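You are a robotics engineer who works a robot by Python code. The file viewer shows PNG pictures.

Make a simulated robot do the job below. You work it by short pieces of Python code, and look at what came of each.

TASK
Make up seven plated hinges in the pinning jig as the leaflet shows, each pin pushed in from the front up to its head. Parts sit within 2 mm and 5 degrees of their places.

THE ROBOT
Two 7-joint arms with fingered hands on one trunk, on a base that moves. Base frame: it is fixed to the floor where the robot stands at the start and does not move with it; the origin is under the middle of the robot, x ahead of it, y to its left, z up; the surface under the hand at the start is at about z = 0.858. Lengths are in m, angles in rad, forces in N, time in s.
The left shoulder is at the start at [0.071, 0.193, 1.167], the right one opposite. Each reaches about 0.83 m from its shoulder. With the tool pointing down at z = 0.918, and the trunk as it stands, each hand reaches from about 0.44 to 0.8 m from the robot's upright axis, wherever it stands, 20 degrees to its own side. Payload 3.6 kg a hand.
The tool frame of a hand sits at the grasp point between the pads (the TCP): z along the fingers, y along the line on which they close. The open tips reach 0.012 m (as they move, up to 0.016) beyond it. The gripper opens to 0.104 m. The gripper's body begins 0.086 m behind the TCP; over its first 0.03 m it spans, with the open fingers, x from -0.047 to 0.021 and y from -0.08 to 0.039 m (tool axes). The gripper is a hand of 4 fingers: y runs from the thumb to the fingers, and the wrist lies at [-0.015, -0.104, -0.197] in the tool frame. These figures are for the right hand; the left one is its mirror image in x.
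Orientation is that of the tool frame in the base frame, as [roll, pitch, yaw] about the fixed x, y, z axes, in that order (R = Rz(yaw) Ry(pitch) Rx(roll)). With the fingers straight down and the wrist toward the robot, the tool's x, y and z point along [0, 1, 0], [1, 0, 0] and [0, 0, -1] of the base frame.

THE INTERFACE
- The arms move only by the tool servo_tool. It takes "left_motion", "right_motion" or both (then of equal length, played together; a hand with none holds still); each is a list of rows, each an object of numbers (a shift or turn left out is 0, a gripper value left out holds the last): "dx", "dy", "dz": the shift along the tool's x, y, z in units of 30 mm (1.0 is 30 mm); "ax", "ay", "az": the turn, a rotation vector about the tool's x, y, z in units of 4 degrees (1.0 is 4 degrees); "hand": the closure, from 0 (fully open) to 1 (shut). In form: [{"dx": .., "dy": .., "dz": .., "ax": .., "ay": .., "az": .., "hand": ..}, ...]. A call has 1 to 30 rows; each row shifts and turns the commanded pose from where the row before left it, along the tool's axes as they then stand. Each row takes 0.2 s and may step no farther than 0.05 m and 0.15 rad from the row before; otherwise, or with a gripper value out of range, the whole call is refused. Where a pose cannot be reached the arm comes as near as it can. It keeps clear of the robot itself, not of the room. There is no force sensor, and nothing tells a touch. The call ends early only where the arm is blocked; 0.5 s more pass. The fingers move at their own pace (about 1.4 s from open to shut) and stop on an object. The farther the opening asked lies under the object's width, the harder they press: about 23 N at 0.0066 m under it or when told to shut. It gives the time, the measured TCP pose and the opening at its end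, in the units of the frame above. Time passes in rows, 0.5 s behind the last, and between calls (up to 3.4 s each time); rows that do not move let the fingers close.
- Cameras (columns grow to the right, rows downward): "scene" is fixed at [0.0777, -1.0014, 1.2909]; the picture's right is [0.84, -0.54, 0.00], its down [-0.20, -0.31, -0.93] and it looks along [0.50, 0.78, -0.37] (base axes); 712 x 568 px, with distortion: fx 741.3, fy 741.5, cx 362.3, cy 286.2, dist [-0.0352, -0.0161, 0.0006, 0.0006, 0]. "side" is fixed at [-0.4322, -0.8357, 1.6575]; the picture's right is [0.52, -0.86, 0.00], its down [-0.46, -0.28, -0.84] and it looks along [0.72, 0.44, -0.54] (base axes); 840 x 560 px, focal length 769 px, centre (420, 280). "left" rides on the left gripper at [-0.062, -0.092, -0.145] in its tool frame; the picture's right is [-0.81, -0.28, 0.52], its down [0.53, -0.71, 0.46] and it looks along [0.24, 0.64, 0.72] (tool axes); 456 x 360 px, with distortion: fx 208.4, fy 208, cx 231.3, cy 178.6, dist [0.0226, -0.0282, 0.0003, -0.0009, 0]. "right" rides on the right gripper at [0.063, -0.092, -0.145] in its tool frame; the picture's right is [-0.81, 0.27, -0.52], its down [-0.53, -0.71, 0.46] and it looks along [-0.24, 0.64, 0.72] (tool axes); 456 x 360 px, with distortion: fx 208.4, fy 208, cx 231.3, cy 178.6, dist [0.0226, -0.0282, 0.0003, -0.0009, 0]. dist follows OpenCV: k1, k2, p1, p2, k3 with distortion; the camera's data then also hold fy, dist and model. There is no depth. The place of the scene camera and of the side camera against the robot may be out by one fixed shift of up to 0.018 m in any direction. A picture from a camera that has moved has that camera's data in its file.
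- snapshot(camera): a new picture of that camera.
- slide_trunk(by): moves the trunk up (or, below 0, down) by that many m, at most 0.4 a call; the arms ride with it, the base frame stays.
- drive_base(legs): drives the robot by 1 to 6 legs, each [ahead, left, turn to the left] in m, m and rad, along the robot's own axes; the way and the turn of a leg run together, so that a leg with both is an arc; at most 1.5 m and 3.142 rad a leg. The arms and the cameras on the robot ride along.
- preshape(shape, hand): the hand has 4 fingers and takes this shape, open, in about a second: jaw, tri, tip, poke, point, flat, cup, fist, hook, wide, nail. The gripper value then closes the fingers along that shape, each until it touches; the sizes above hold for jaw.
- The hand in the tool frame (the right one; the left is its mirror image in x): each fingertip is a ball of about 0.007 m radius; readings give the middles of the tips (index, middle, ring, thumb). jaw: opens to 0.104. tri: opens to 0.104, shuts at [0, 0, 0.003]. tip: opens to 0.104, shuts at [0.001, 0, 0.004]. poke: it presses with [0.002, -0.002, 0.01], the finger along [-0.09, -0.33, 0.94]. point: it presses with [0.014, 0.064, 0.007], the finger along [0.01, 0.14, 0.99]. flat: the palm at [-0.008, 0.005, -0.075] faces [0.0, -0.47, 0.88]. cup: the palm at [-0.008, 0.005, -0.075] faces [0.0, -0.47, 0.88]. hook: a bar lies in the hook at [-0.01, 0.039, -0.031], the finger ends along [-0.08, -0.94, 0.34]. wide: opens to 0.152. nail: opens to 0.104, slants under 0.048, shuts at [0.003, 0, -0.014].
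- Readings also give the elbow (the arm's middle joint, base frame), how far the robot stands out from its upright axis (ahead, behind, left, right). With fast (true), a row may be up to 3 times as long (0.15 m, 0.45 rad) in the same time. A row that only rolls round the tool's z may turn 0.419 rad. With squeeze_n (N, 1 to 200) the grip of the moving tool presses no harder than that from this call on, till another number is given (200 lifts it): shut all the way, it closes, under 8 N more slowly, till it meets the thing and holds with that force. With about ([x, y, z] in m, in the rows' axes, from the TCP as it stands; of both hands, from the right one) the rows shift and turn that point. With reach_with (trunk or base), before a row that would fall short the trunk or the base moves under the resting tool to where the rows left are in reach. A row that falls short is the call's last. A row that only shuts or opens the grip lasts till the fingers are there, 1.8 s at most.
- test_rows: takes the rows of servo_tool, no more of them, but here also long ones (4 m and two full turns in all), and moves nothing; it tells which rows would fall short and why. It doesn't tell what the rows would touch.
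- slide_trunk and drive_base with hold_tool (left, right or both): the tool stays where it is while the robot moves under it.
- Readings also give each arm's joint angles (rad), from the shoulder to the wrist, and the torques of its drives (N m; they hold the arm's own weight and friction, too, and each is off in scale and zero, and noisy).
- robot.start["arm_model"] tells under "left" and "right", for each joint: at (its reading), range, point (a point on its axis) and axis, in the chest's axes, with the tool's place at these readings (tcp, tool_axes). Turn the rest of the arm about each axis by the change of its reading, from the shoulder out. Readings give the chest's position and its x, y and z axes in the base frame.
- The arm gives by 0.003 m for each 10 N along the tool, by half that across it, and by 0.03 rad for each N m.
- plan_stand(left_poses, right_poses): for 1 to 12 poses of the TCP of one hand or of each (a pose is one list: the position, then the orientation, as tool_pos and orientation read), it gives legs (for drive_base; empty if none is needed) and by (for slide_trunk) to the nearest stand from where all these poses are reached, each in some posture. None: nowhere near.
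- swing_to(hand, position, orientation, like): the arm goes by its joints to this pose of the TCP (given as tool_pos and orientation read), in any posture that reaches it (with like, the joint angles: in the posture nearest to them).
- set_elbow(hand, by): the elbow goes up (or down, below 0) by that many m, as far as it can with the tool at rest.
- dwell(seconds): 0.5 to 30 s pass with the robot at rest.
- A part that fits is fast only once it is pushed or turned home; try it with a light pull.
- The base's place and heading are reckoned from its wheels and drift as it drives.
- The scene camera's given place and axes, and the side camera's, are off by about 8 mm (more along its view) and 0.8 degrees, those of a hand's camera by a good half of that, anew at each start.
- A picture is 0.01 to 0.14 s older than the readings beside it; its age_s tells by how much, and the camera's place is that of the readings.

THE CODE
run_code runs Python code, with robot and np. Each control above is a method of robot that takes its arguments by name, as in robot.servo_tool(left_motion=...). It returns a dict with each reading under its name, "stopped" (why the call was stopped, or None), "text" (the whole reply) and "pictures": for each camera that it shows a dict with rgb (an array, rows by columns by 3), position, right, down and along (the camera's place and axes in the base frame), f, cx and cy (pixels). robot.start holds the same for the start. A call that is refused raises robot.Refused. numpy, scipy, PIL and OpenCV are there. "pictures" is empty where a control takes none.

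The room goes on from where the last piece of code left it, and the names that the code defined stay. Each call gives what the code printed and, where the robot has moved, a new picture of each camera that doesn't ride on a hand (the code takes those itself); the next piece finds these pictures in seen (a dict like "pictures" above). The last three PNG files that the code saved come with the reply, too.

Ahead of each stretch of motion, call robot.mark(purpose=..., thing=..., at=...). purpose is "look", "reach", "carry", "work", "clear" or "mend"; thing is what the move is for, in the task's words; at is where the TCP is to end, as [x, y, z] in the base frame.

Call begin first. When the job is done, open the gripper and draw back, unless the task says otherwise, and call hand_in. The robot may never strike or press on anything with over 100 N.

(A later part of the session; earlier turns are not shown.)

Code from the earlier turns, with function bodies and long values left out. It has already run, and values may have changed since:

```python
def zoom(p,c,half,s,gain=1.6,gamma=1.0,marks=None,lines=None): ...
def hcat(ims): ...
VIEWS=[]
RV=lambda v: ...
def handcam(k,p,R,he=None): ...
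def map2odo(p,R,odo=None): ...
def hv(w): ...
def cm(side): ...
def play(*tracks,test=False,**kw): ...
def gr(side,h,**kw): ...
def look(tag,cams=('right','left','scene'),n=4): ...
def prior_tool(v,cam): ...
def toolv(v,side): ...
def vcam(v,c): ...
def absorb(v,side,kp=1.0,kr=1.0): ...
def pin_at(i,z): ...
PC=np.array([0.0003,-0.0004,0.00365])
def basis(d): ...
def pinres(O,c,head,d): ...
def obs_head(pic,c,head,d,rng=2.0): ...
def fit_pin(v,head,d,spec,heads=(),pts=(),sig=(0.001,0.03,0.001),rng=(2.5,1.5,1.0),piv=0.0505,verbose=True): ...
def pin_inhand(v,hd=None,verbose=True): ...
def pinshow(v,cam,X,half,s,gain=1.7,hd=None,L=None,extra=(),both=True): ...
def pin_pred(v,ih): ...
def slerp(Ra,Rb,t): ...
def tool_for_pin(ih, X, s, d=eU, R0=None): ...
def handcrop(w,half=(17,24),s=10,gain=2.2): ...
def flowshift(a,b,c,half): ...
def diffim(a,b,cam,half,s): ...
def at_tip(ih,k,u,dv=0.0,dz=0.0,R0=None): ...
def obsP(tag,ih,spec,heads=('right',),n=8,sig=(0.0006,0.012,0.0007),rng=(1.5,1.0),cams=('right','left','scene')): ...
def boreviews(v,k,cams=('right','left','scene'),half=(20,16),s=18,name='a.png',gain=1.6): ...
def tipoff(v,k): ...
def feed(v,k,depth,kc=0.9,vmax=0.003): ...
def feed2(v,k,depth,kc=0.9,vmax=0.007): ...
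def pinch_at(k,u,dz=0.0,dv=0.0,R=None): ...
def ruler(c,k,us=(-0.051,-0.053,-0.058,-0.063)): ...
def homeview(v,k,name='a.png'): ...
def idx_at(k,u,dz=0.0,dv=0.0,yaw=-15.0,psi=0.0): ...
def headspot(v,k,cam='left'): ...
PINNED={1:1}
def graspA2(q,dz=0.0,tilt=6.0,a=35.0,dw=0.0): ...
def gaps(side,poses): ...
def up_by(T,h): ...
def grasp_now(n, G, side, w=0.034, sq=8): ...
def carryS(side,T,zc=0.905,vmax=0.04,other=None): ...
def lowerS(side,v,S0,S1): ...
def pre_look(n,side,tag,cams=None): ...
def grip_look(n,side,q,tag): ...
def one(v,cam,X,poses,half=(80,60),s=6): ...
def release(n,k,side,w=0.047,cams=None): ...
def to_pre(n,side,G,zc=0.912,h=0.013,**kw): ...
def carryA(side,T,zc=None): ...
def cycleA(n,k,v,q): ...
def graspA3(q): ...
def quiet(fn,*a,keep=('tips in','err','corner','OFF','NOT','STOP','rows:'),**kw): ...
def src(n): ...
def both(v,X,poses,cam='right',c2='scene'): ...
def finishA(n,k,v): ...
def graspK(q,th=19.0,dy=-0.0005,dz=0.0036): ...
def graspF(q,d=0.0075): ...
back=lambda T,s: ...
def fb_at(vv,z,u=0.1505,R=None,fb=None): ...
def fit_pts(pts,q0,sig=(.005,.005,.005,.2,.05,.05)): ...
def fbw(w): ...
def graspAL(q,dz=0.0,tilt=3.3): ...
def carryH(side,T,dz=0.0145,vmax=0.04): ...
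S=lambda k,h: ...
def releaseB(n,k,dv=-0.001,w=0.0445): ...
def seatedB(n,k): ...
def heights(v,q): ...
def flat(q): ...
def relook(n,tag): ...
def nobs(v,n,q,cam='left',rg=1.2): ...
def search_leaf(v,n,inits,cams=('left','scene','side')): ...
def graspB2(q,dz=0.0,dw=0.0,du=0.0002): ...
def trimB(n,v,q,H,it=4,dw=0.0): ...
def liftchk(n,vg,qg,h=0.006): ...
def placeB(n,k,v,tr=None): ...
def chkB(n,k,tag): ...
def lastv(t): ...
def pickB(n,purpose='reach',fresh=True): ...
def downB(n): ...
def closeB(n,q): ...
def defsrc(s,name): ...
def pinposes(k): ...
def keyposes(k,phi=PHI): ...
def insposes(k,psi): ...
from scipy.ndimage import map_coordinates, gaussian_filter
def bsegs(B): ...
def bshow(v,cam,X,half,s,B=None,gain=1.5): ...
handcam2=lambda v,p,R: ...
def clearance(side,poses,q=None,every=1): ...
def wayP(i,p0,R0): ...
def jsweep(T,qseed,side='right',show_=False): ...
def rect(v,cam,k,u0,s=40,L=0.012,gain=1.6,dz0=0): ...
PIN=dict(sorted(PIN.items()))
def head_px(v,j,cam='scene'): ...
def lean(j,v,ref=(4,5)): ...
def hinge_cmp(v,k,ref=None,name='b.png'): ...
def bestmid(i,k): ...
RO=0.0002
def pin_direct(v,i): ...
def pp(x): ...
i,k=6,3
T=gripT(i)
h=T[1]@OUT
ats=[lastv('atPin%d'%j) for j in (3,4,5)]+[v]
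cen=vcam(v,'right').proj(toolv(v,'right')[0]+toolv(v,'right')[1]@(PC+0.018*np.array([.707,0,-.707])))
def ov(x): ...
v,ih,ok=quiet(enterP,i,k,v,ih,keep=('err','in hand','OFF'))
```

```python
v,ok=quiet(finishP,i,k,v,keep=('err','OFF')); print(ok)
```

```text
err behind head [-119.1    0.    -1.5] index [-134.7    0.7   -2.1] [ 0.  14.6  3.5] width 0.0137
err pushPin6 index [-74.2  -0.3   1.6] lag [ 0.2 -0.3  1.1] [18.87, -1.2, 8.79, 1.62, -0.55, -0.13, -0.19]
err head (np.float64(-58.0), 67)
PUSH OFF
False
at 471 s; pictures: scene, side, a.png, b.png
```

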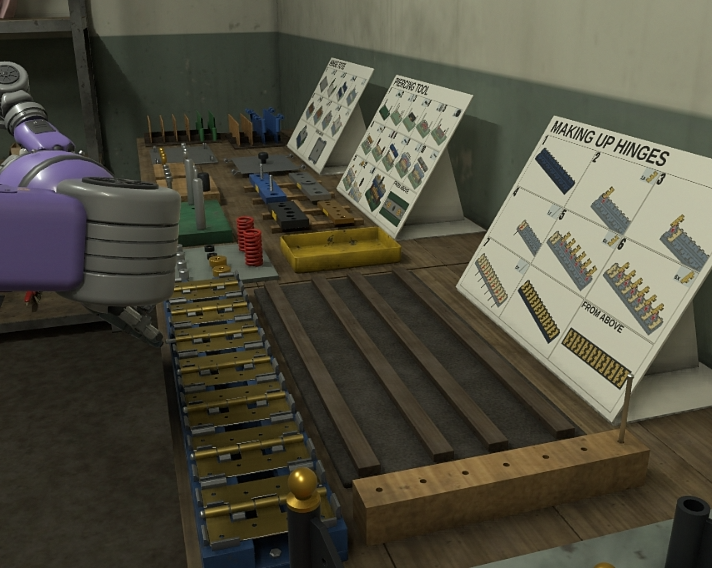

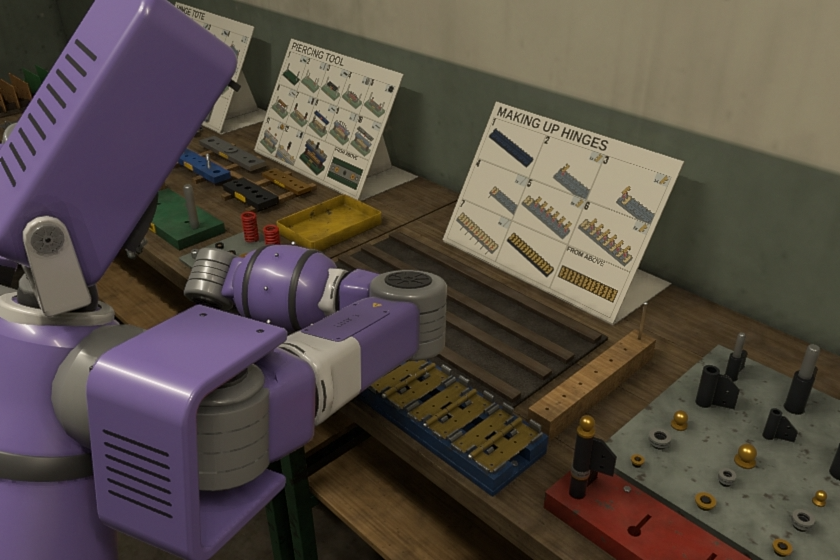

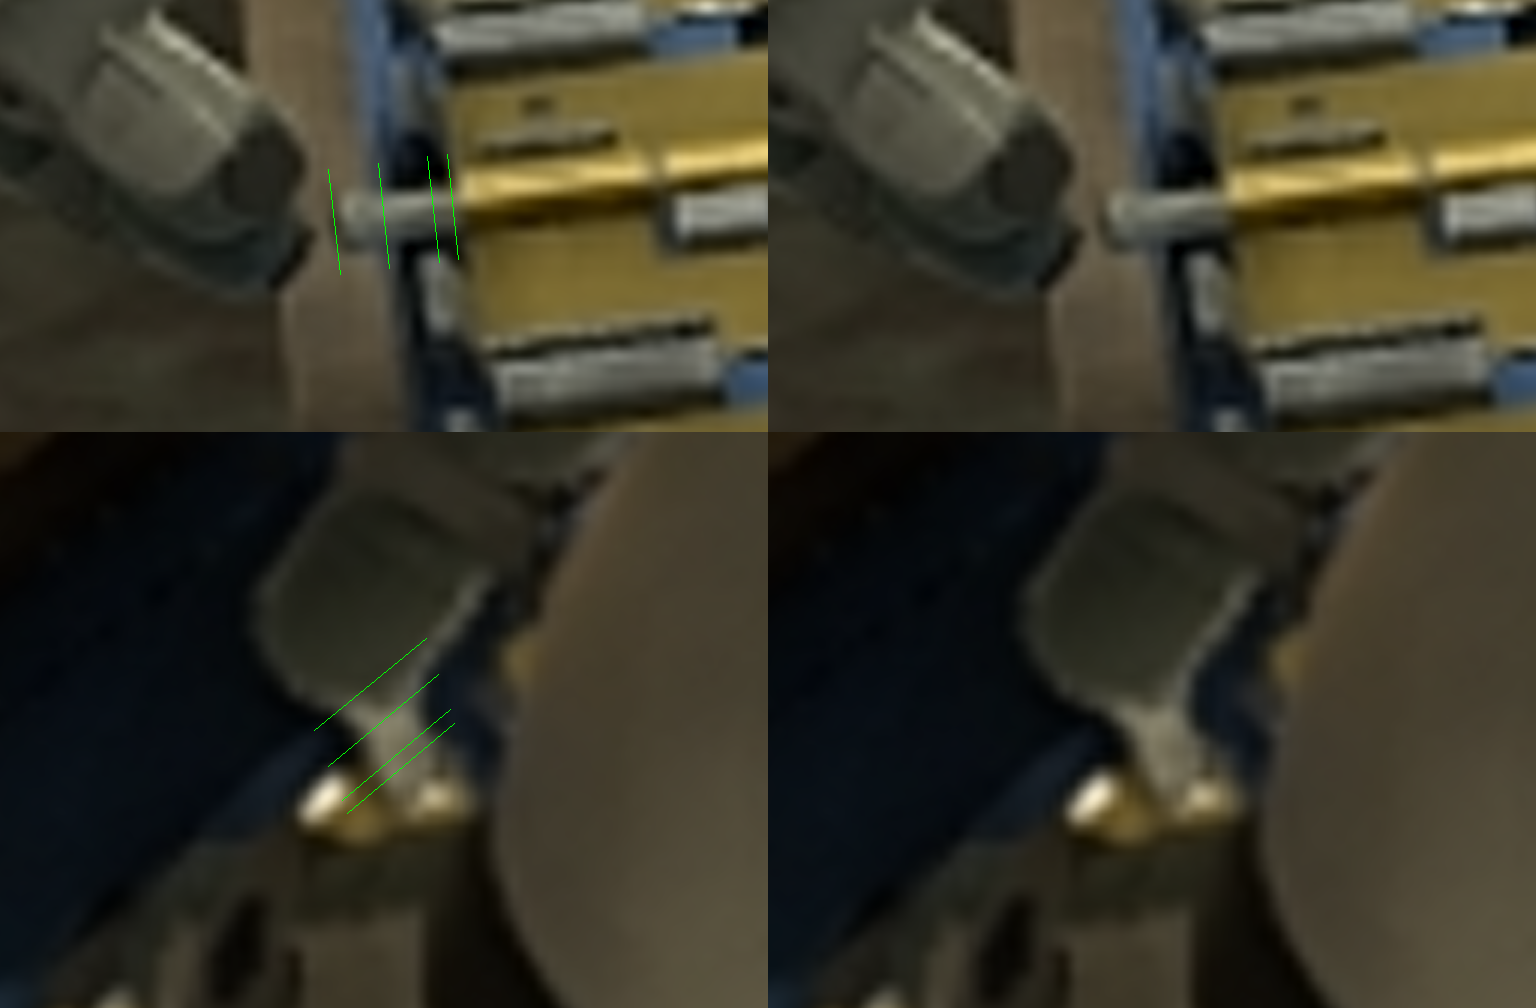

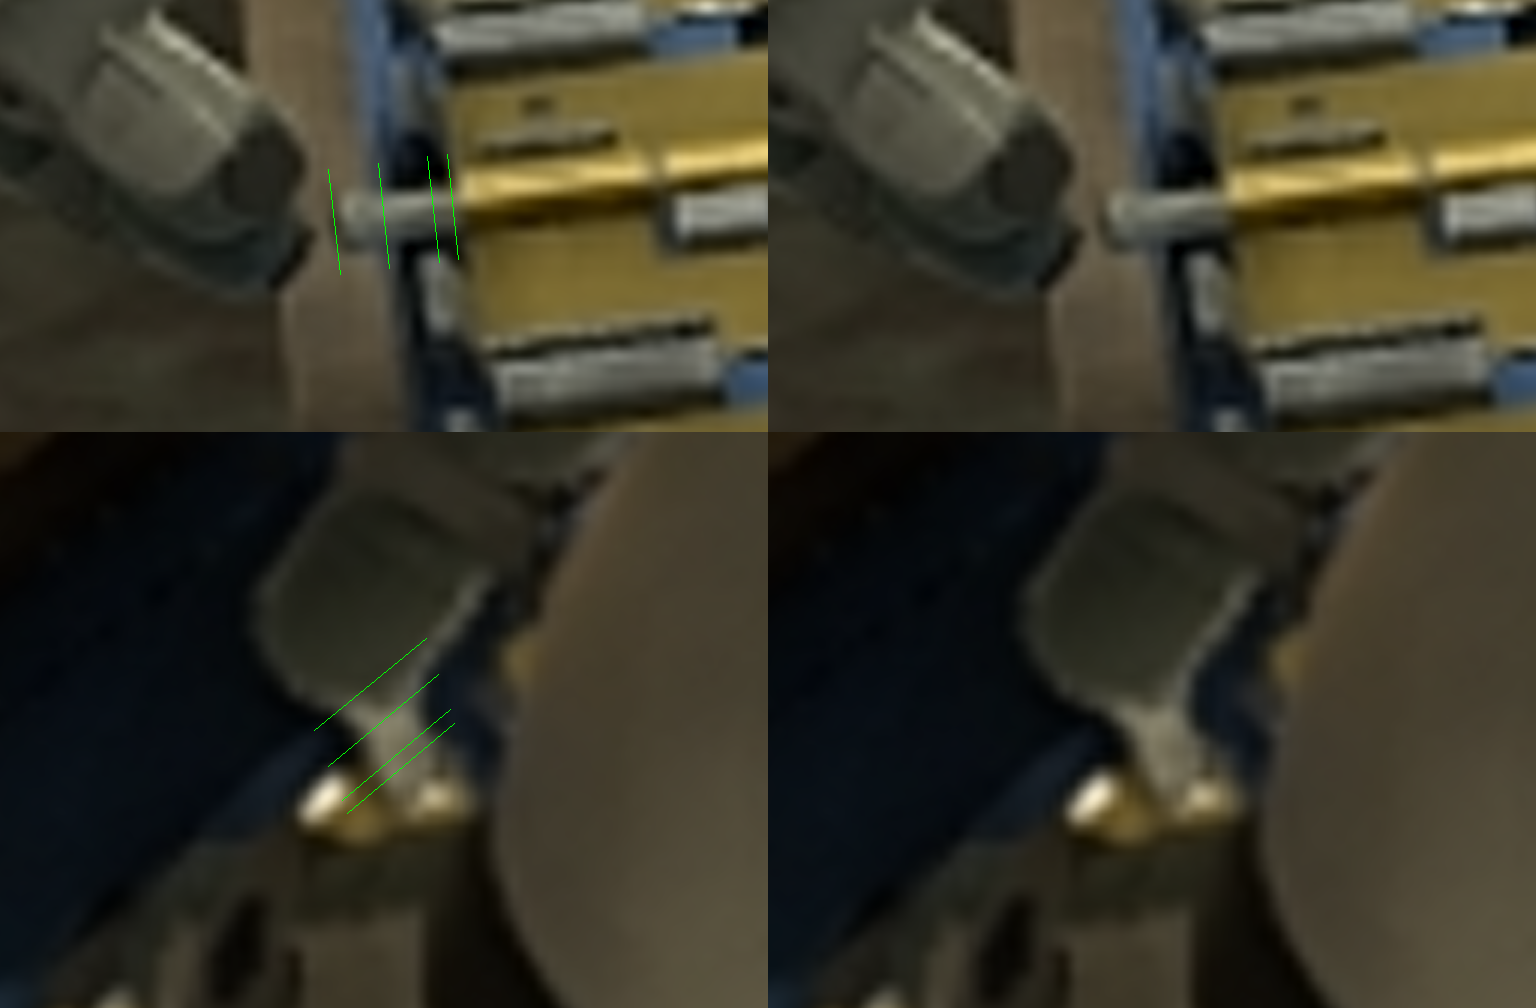

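```python
v=quiet(homeP,i,k,v,u=-0.0600,dz=0.0040,keep=('err','OFF'))
```

```text
err homePin6 index [-60.4  -0.5   4.2] lag [-0.4 -0.8  0.2] [19.57, -0.66, 8.92, 0.84, -0.7, -0.13, -0.21]
at 473 s; pictures: scene, side, a.png
```

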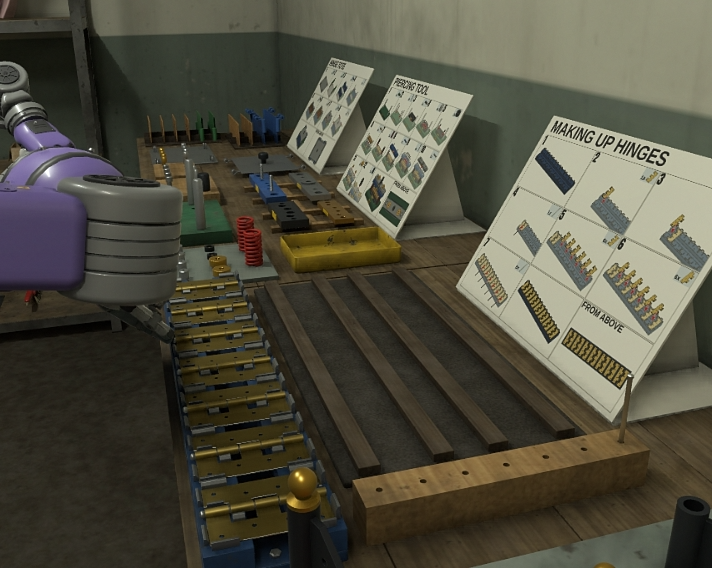

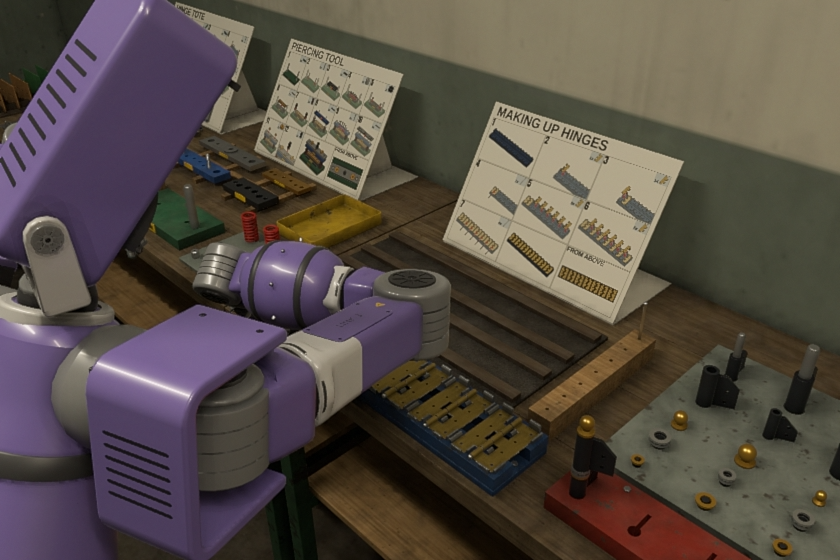

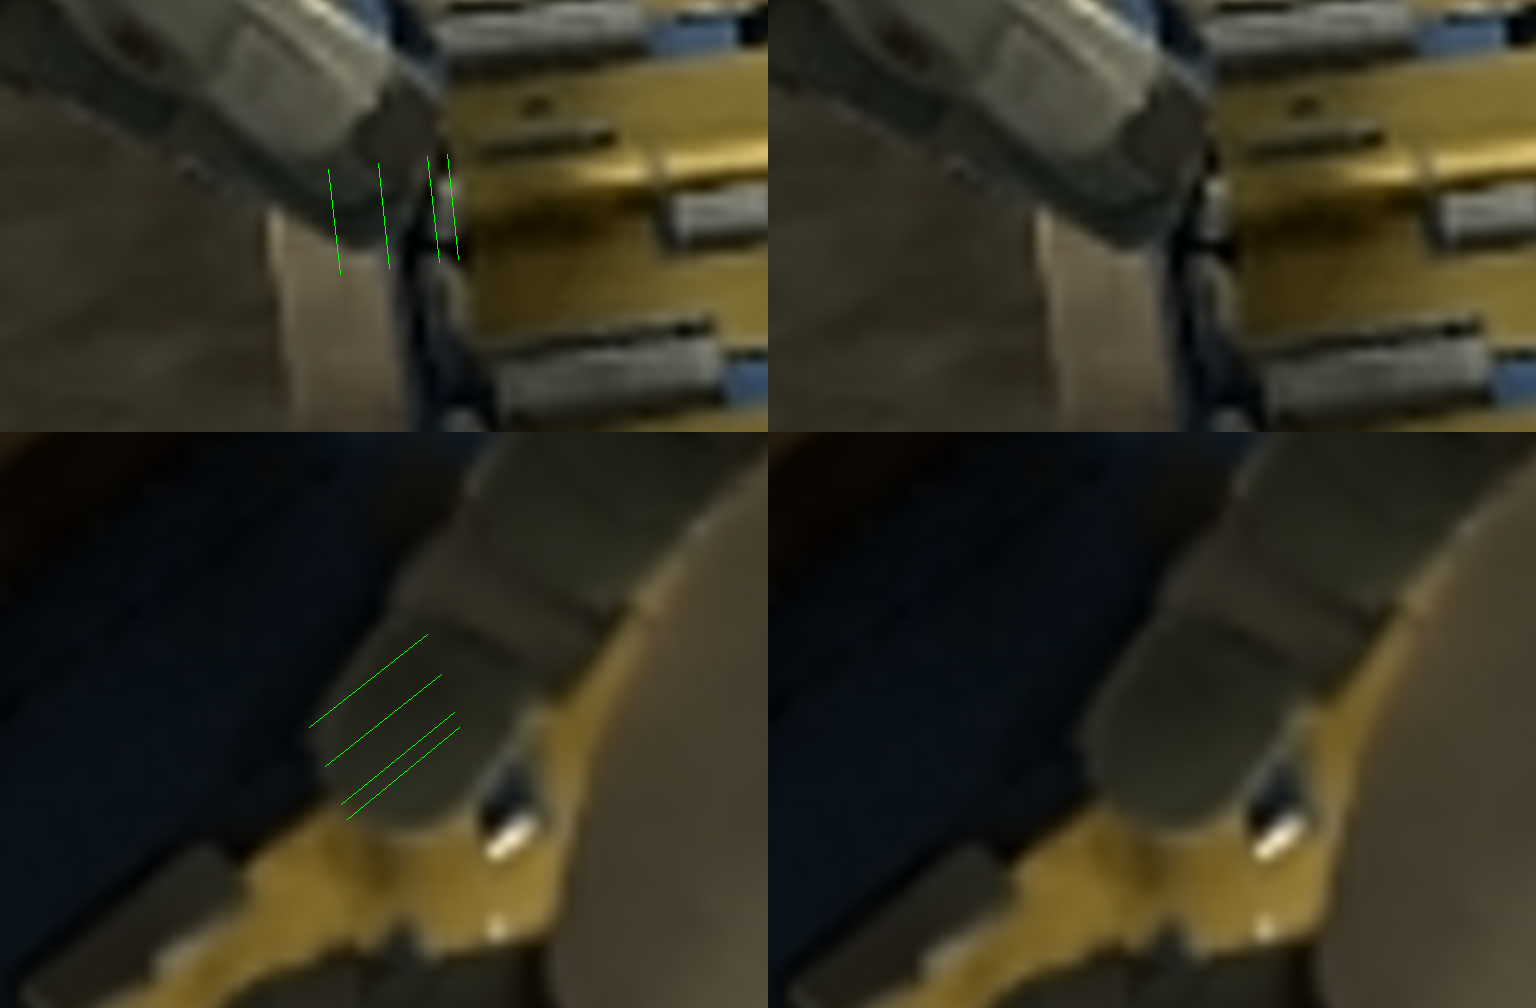

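```python
PINNED[3]=6
i,k=7,2
absorb(v,'right',0.8,[.3,.3,.3]); v=quiet(fetchP,i,keep=('err','NOT','rows:'))
if v is not None:
    print([ (kk,headpos(v,kk,-0.055,rg=0.004)) for kk in (1,3,4,5,6,7)])
    pinpic(v).save('a.png')
```

```text
err path 19 {'post': 135, 'pins': 9} {'arm_post': 51, 'margin': np.float64(0.28), 'err': np.float64(0.0), 'dq': np.float64(0.24), 'q': [1.51, 0.47, -0.6, 0.79, -0.16, -1.29, 2.31], 'elbow': [-0.11, -0.28, 1.04]}
19 rows: every row is in reach
err locP [ 2.93 -1.6   2.59  0.31 -0.85 -0.25] sd [0.71 0.59 1.05] {'L': 7, 'R': 0, 'B': 7, 'S': 0} rms 0.08 heads [[-0.5, 0.0]]
err pin [14.15 -1.77  2.59] shaft resid []
[(1, (np.float64(-53.3), 156)), (3, (np.float64(-51.1), 87)), (4, (np.float64(-59.0), 75)), (5, (np.float64(-52.2), 34)), (6, (np.float64(-53.8), 144)), (7, (np.float64(-53.4), 157))]
at 477 s; pictures: scene, side, b.png, a.png
```

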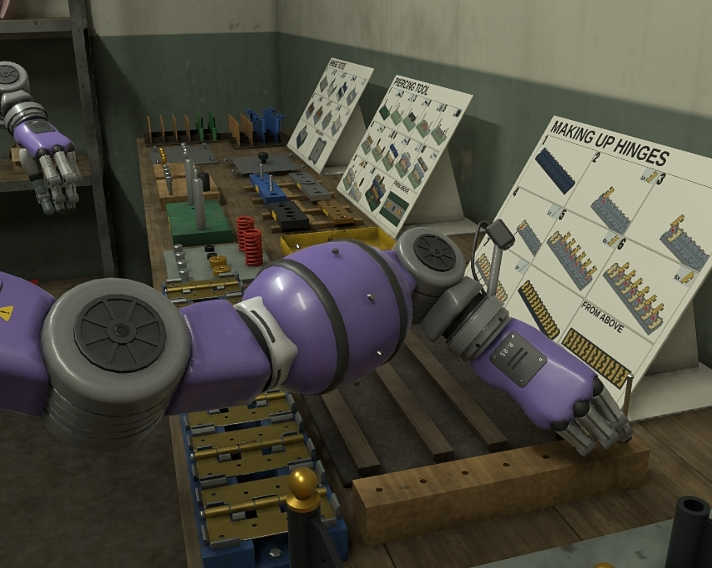

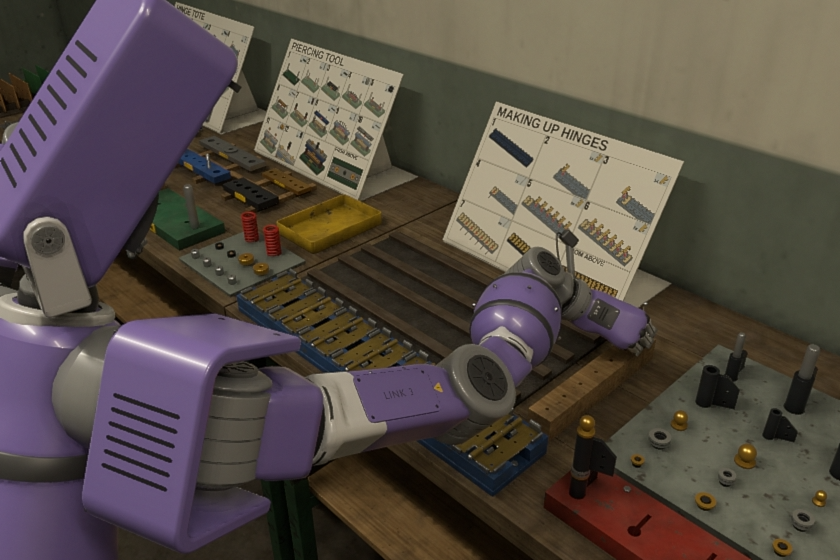

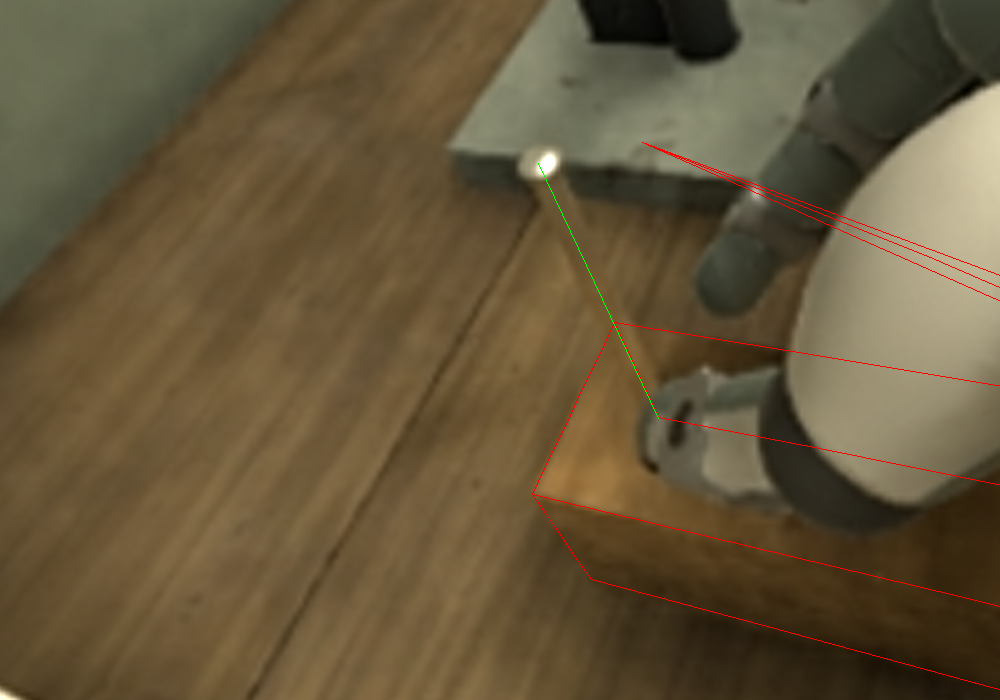

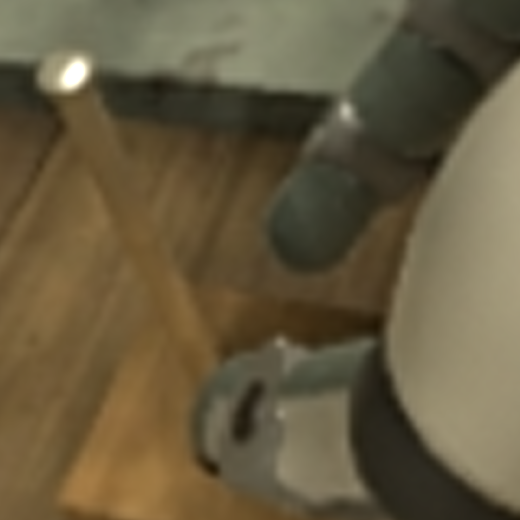

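```python
T=gripT(i); absorb(v,'right',0.9,[.3,.3,.4]); p0,R0=cm('right'); h=T[1]@OUT
play(track2('right',[(T[0]-0.008*h,T[1]),(T[0]-0.0004*h,T[1])],vmax=0.007,blend=0.002,vstart=0.004,vend=0.003,acc=0.004))
v=look('atPin%d'%i,('right','scene','side'),n=8); locateP(v,i,rngs=(3,1.5),sig=(0.0012,0.004)); e=pin_err(v,i)
ats=[lastv('atPin%d'%j) for j in (3,4,6)]+[v]
hcat([ov(x) for x in ats]).save('a.png')
bshow(v,'right',PIN[i]['foot']+[0.01,0,0.015],(70,60),7).save('b.png')
```

```text
right t 478.3 tcp [ 325.8 -272.1  912.4] meas-cmd mm [-6.7  4.3 -0.6] mrad [-5.5  1.4 -2.6] width 13.9 elbow [-0.1  -0.27  1.06]
   q [1.61, 0.46, -0.77, 0.65, -0.06, -1.24, 2.36] tips [[-0.3, 15.0, 4.4], [-7.6, -3.7, -47.6], [-0.3, -15.1, 3.1]]
err locP [-0.29  0.84 -0.41  0.33 -0.33  0.14] sd [0.66 0.71 0.83] {'L': 1, 'R': 0, 'B': 1, 'S': 0} rms 0.18 heads [[-0.8, 0.0]]
err pin [ 0.65  0.85 -0.41] shaft resid []
at 478 s; pictures: scene, side, a.png, b.png
```

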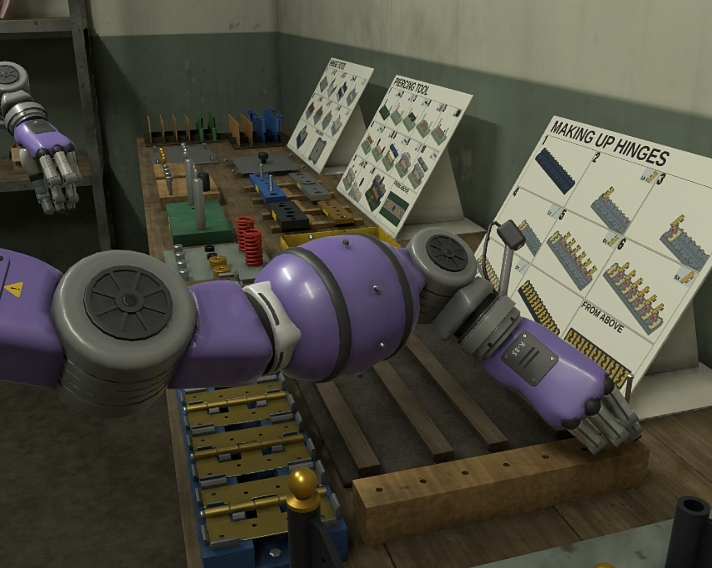

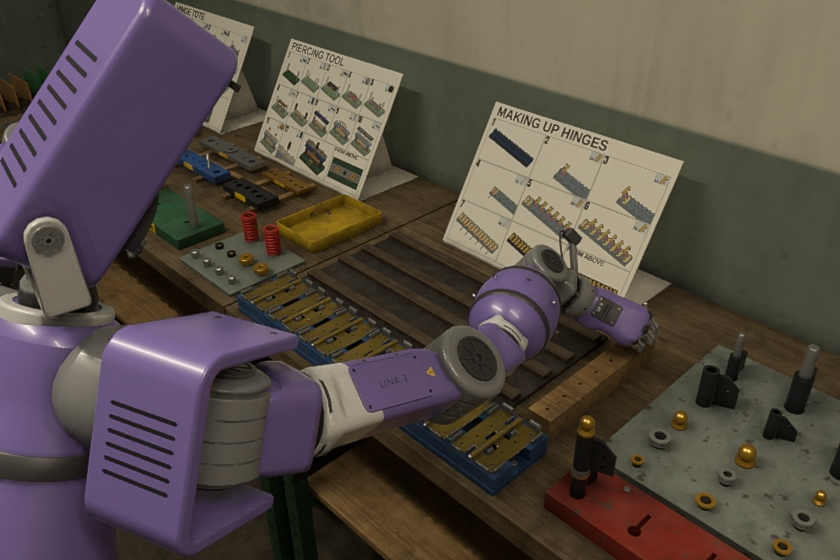

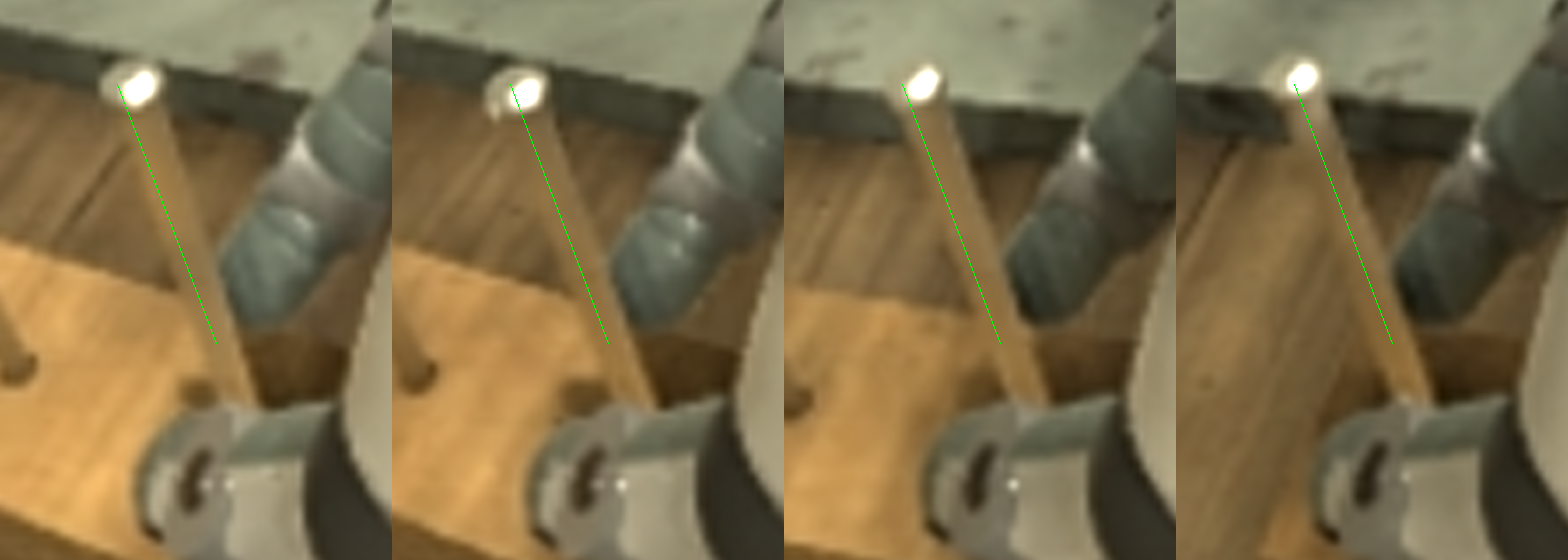

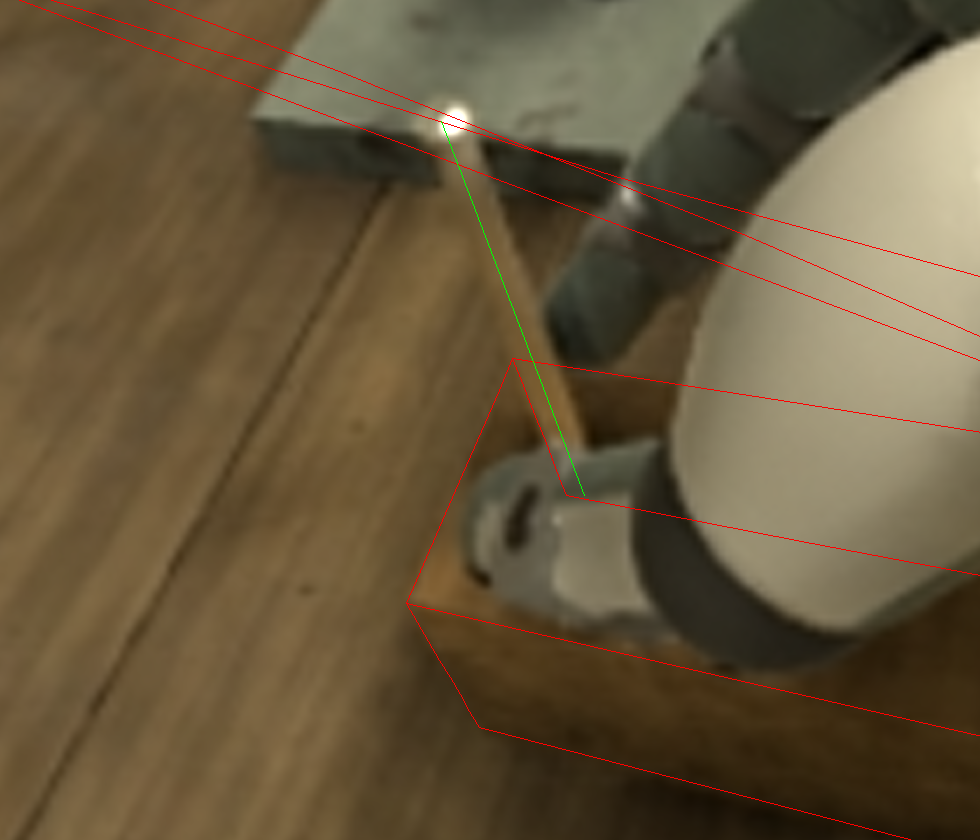

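```python
print(np.round(cen,2))
def edges(x,yy):
    I=gaussian_filter(lum(x['right']),0.4); xs=np.arange(cen[0]-10,cen[0]+16,0.1); pr=np.mean([map_coordinates(I,[np.full(len(xs),yy+o),xs+0.37*o],order=3) for o in (-1,0,1)],0)
    g=np.gradient(pr,0.1); m=(xs>cen[0]+2)&(xs<cen[0]+14); xr=xs[m][g[m].argmin()]; m2=(xs>xr-8)&(xs<xr-3); return round(xs[m2][g[m2].argmax()],2),round(g[m2].max(),1),round(xr,2),round(g[m].min(),1)
import cv2
def tshift(a,b,box):
    x0,y0,x1,y1=box; A=cv2.resize(lum(a['right']).astype('f4')[y0-4:y1+4,x0-4:x1+4],None,fx=8,fy=8,interpolation=cv2.INTER_CUBIC); B=cv2.resize(lum(b['right']).astype('f4')[y0:y1,x0:x1],None,fx=8,fy=8,interpolation=cv2.INTER_CUBIC)
    m=cv2.matchTemplate(A,B,cv2.TM_CCOEFF_NORMED); yy,xx=np.unravel_index(m.argmax(),m.shape); return (xx/8-4,yy/8-4,round(float(m.max()),2))
cx_,cy_=np.round(cen).astype(int); ref=lastv('atPin6')
for j in (217,229,234,247,263,267,278,len(VIEWS)-1):
    x=VIEWS[j]; print(j,x['tag'],edges(x,cen[1]+13),'thumb',tshift(x,ref,(cx_-4,cy_+21,cx_+18,cy_+34)),'index',tshift(x,ref,(cx_+7,cy_-20,cx_+22,cy_+2)), np.round(np.array(x['st']['right_fingertips'])[[0,-1]]*1000,1).tolist())
c=vcam(v,'right'); p,R=toolv(v,'right'); X=p+R@PC; print('px/mm OUT',c.proj(X+1e-3*R@OUT)-c.proj(X),'y',c.proj(X+1e-3*R[:,1])-c.proj(X))
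```

```text
[223.28 201.9 ]
217 atPin2 (np.float64(225.18), np.float64(6.8), np.float64(230.68), np.float64(-23.1)) thumb (np.float64(-0.75), np.float64(1.5), 0.95) index (np.float64(0.875), np.float64(-0.75), 0.67) [[-0.2, 15.5, 4.2], [-0.9, -17.0, 3.1]]
229 atPin3 (np.float64(224.98), np.float64(2.1), np.float64(230.08), np.float64(-24.7)) thumb (np.float64(-0.25), np.float64(0.5), 0.95) index (np.float64(0.375), np.float64(0.25), 0.77) [[-0.4, 14.7, 4.1], [0.4, -16.2, 3.0]]
234 atPin3 (np.float64(226.58), np.float64(1.2), np.float64(230.68), np.float64(-28.6)) thumb (np.float64(-0.125), np.float64(0.625), 0.96) index (np.float64(0.375), np.float64(0.375), 0.79) [[-0.3, 14.8, 3.7], [0.4, -16.1, 2.7]]
247 atPin4 (np.float64(226.38), np.float64(2.0), np.float64(231.08), np.float64(-23.0)) thumb (np.float64(-0.125), np.float64(0.25), 0.98) index (np.float64(0.125), np.float64(0.625), 0.85) [[-0.2, 13.9, 3.8], [0.4, -15.7, 2.8]]
263 atPin5 (np.float64(225.88), np.float64(12.2), np.float64(231.48), np.float64(-27.4)) thumb (np.float64(-0.25), np.float64(-0.125), 0.96) index (np.float64(0.125), np.float64(0.375), 0.96) [[-0.8, 14.5, 3.1], [0.2, -16.0, 3.5]]
267 atPin5 (np.float64(224.58), np.float64(6.3), np.float64(230.08), np.float64(-27.3)) thumb (np.float64(-0.125), np.float64(-0.625), 0.97) index (np.float64(0.0), np.float64(0.25), 0.94) [[0.9, 14.0, 4.0], [0.1, -15.4, 2.9]]
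278 atPin6 (np.float64(225.98), np.float64(13.6), np.float64(231.68), np.float64(-17.9)) thumb (np.float64(0.0), np.float64(0.0), 1.0) index (np.float64(0.0), np.float64(0.0), 1.0) [[-0.5, 14.4, 4.5], [-0.6, -15.3, 2.5]]
289 atPin7 (np.float64(225.08), np.float64(14.3), np.float64(230.68), np.float64(-23.0)) thumb (np.float64(0.0), np.float64(-0.375), 0.97) index (np.float64(0.0), np.float64(-0.125), 0.96) [[-0.3, 15.0, 4.4], [-0.3, -15.1, 3.1]]
px/mm OUT [-1.06911814 -0.12827957] y [ 0.32050809 -0.94417929]
at 478 s; pictures: none, as the robot has not moved
```

```python
p0,R0=cm('right'); d=R0@(0.75*OUT+[0,0.5,0])/1000+[0,0,0.0002]; d0=v['right_d']
play(('right',[map2odo(p0+d,R0)],{})); v=look('atPin%d'%i,('right',),n=8); locateP(v,i,rngs=(2.5,1.5),sig=(0.001,0.004),d0=d0); e=pin_err(v,i)
print(edges(v,cen[1]+13))
for j in (234,247,278,289,len(VIEWS)-1):
    x=VIEWS[j]; I=np.asarray(x['right']['flt'],float).min(2); x0,y0=cx_-8,cy_-28; w=I[y0-5:y0+6,x0-6:x0+7]; w=np.maximum(w-0.72*w.max(),0); yy,xx=np.mgrid[y0-5:y0+6,x0-6:x0+7]; print(j,np.round(np.array([(w*xx).sum(),(w*yy).sum()])/w.sum(),2))
hcat([ov(x) for x in ats[:3]+[v]]).save('a.png')
```

```text
right t 478.7 tcp [ 327.2 -272.7  911.9] meas-cmd mm [-6.   4.2 -1.3] mrad [-5.5  1.4 -2.6] width 13.9 elbow [-0.1  -0.27  1.06]
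   q [1.61, 0.45, -0.77, 0.63, -0.07, -1.23, 2.36] tips [[-0.3, 15.0, 4.4], [-7.6, -3.7, -47.6], [-0.3, -15.1, 3.1]]
err locP [ 0.63  1.12 -0.36  0.25 -1.65  0.21] sd [1.15 0.58 0.7 ] {'L': 1, 'R': 0, 'B': 1, 'S': 0} rms 0.88 heads [[-1.7, -0.1]]
err pin [-1.04  0.59 -0.16] shaft resid []
(np.float64(225.48), np.float64(16.3), np.float64(231.08), np.float64(-23.7))
234 [215.21 174.43]
247 [214.25 175.33]
278 [215.12 173.98]
289 [213.12 173.16]
290 [214.27 173.71]
at 479 s; pictures: scene, side, a.png
```

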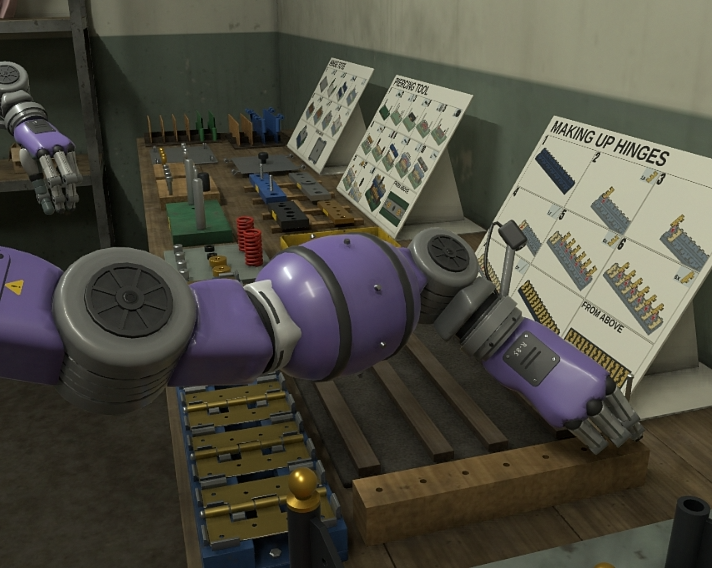

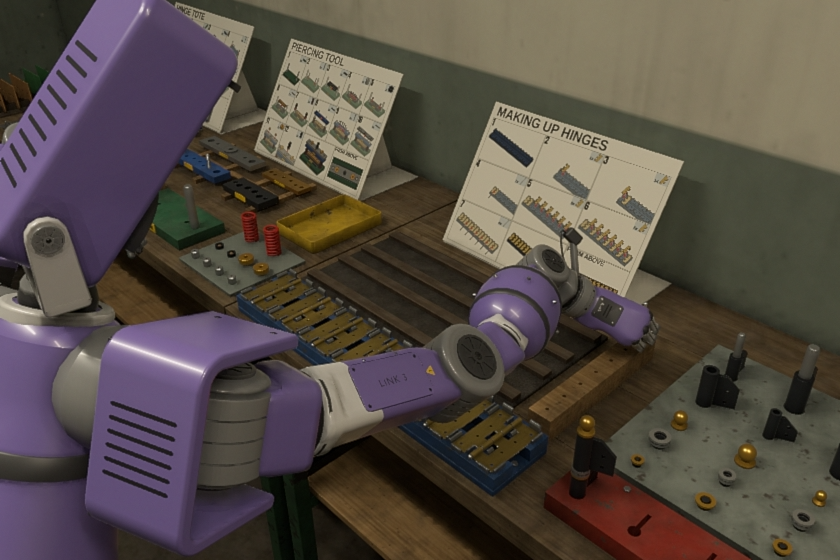

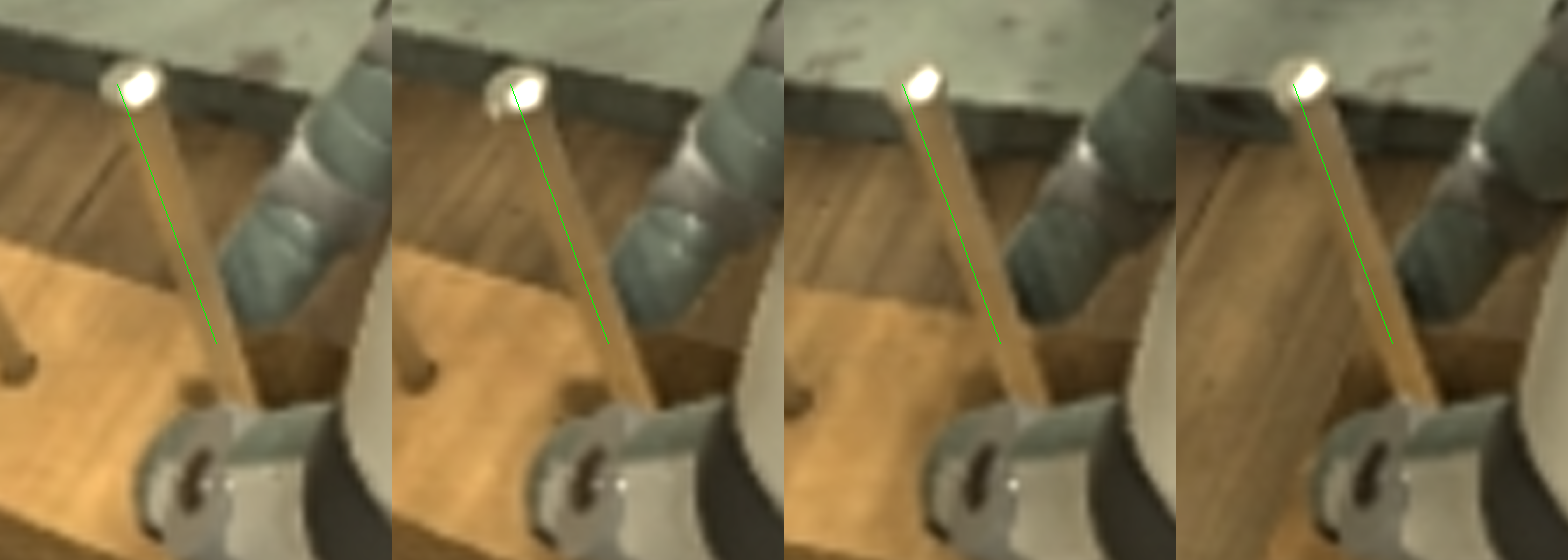

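```python
d0=np.array([-0.0006,0.0010,-0.0002,0.0003,-0.0003,0.0001])
gr('right',hv(0.002),squeeze_n=4)
v=look('gripPin%d'%i,('right',),n=6); p,R=prior_tool(v,'right'); v['right_d']=d0; v['right_tool']=(p+d0[:3],RV(d0[3:])@R); v['right_cam']=handcam('right',*v['right_tool'])
fit_pin(v,PIN[i]['head'],(PIN[i]['foot']-PIN[i]['head'])/np.linalg.norm(PIN[i]['foot']-PIN[i]['head']),{'right':[(0.008,0.04)]},heads=('right',),sig=(0.0007,0.02,0.0007),rng=(3,2,1.2)); ih=pin_inhand(v)
v,ih,ok=quiet(get2P,i,k,v,ih,keep=('err pin','err grip','err lift','err hand','in hand','OFF','NOT','post','rows:'))
print(ok)
if ok: print([ (kk,headpos(v,kk,-0.055,rg=0.004)) for kk in (1,3,4,5,6,7)])
```

```text
right t 480.0 tcp [ 327.2 -272.6  912.2] meas-cmd mm [-6.1  4.3 -1. ] mrad [-5.5  1.4 -2.6] width 0.1 elbow [-0.1  -0.27  1.06]
   q [1.61, 0.45, -0.77, 0.64, -0.07, -1.23, 2.36] tips [[1.3, 6.3, 4.3], [-8.1, -4.5, -52.0], [0.4, -10.2, 2.9]]
pin head [ 336.43 -274.34  961.02] tip [ 335.48 -276.28  855.84] dir [-0.0091 -0.0184 -0.9998] sd [0.6  0.47 0.82 0.62 0.59] {'right': 5} {'right': np.float32(0.73)} rms 0.39
  t 480.0 in hand: s 50.44 roll-out 0.53 y -0.04 | a 44.41 yaw 1.04
err grip index shift [-1.    1.25] 0.81
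err lift head [(np.int64(11), np.int64(10), 171), (np.int64(11), np.int64(10), 171)] index [-0.75  1.75] 0.79
22 {'post': 180, 'pins': 9000} {'arm_post': 61, 'margin': np.float64(0.3), 'err': np.float64(0.0), 'dq': np.float64(0.24), 'q': [1.9, -0.1, -1.72, 1.58, 0.8, -1.58, 0.06], 'elbow': [-0.13, -0.09, 1.12]} drift in hole 0.00
22 rows: every row is in reach
  t 485.9 in hand: s 48.45 roll-out 0.72 y -1.14 | a 43.72 yaw 0.23
err hand [-3.5 -0.8 -4.1 -3.6 -0.1 -0.2] tip [-13.75   0.37  -3.59] dir [1.5 0.5]
True
[(1, (np.float64(-53.3), 155)), (3, (np.float64(-53.1), 128)), (4, (np.float64(-53.2), 139)), (5, (np.float64(-53.3), 163)), (6, (np.float64(-53.0), 156)), (7, (np.float64(-53.4), 180))]
at 486 s; pictures: scene, side, b.png, a.png
```

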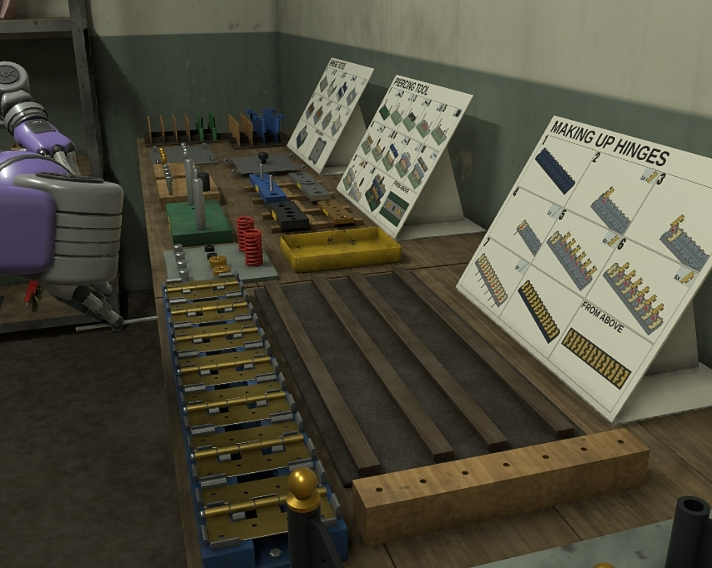

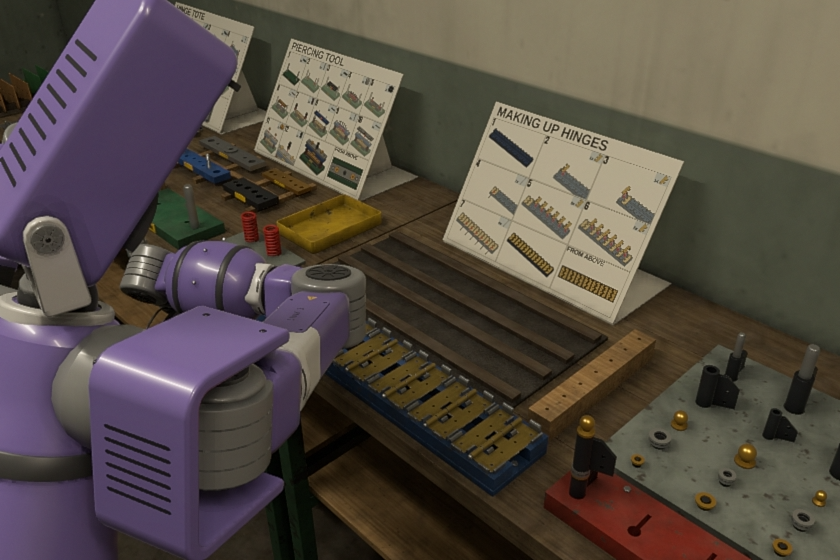

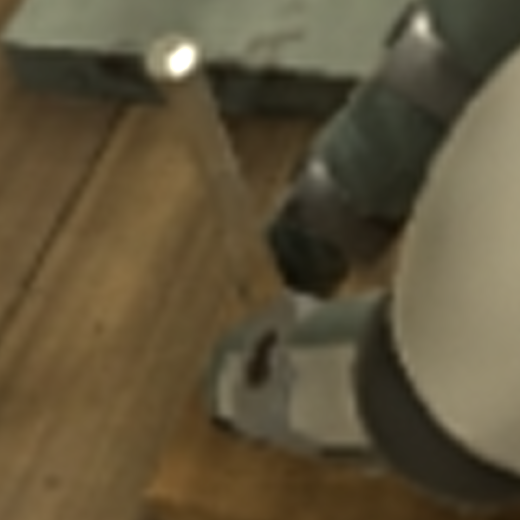

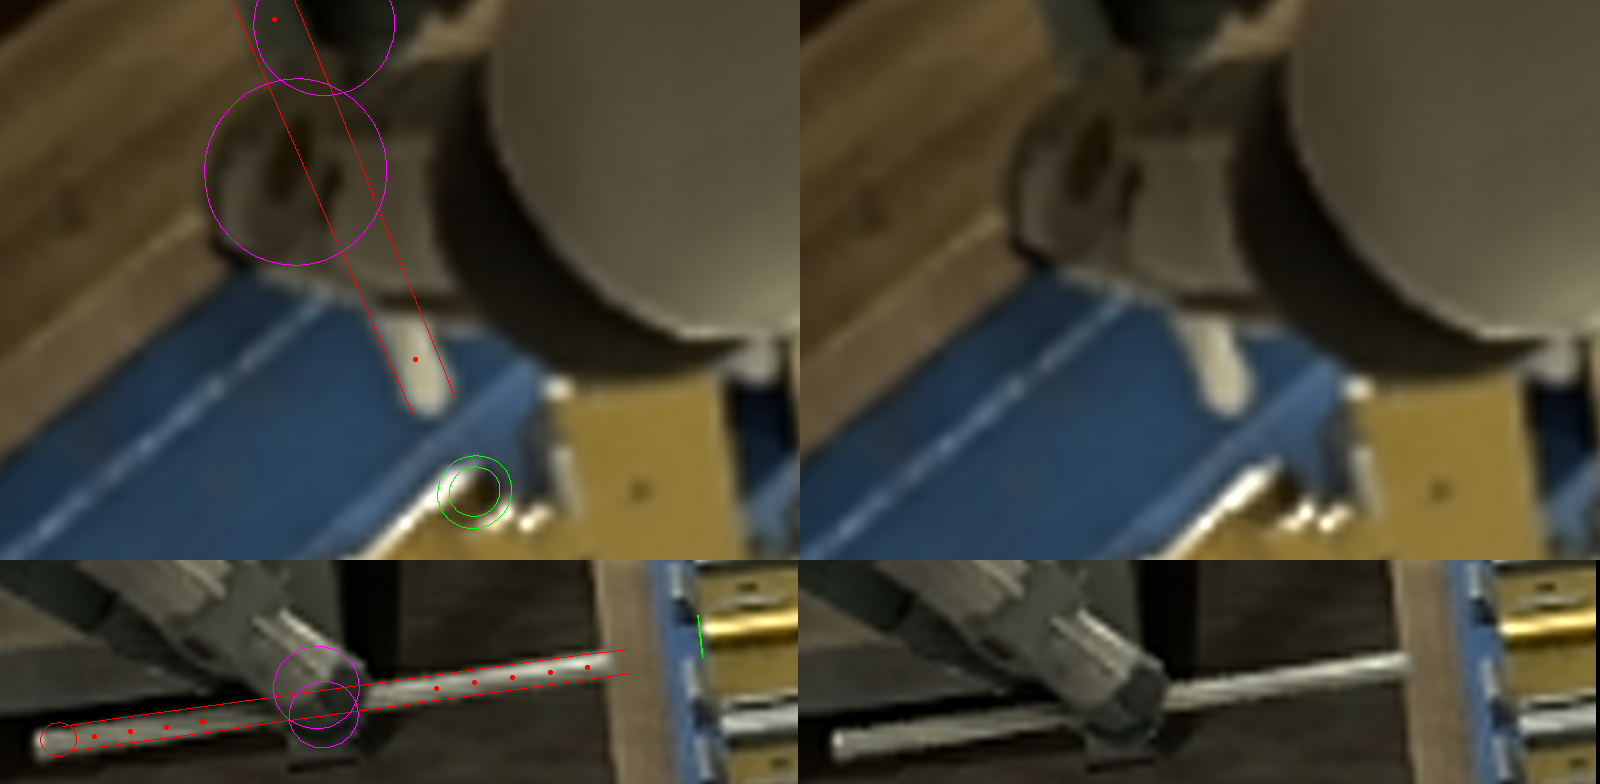

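```python
h,d=v['pin']; v['pin']=(h-0.0026*d,d); ihx=pin_inhand(v)
v,ih=seeP('hovPin7',k,ihx)
```

```text
t 485.9 in hand: s 51.05 roll-out 0.72 y -1.14 | a 43.72 yaw 0.23
pin head [-172.11  172.64  882.89] tip [-66.95 174.96 884.4 ] dir [0.9997 0.0221 0.0144] sd [0.28 0.16 0.39 0.24 0.38] {'right': 7, 'scene': 9} {'right': np.float32(0.55)} rms 0.24
  t 485.9 in hand: s 51.22 roll-out 0.92 y -0.89 | a 43.44 yaw -0.13
err hand [-2.9 -0.7 -3.9 -1.6  2.3 -1.6] tip [-15.95   0.29  -3.44] dir [1.3 0.8]
at 486 s; pictures: a.png
```

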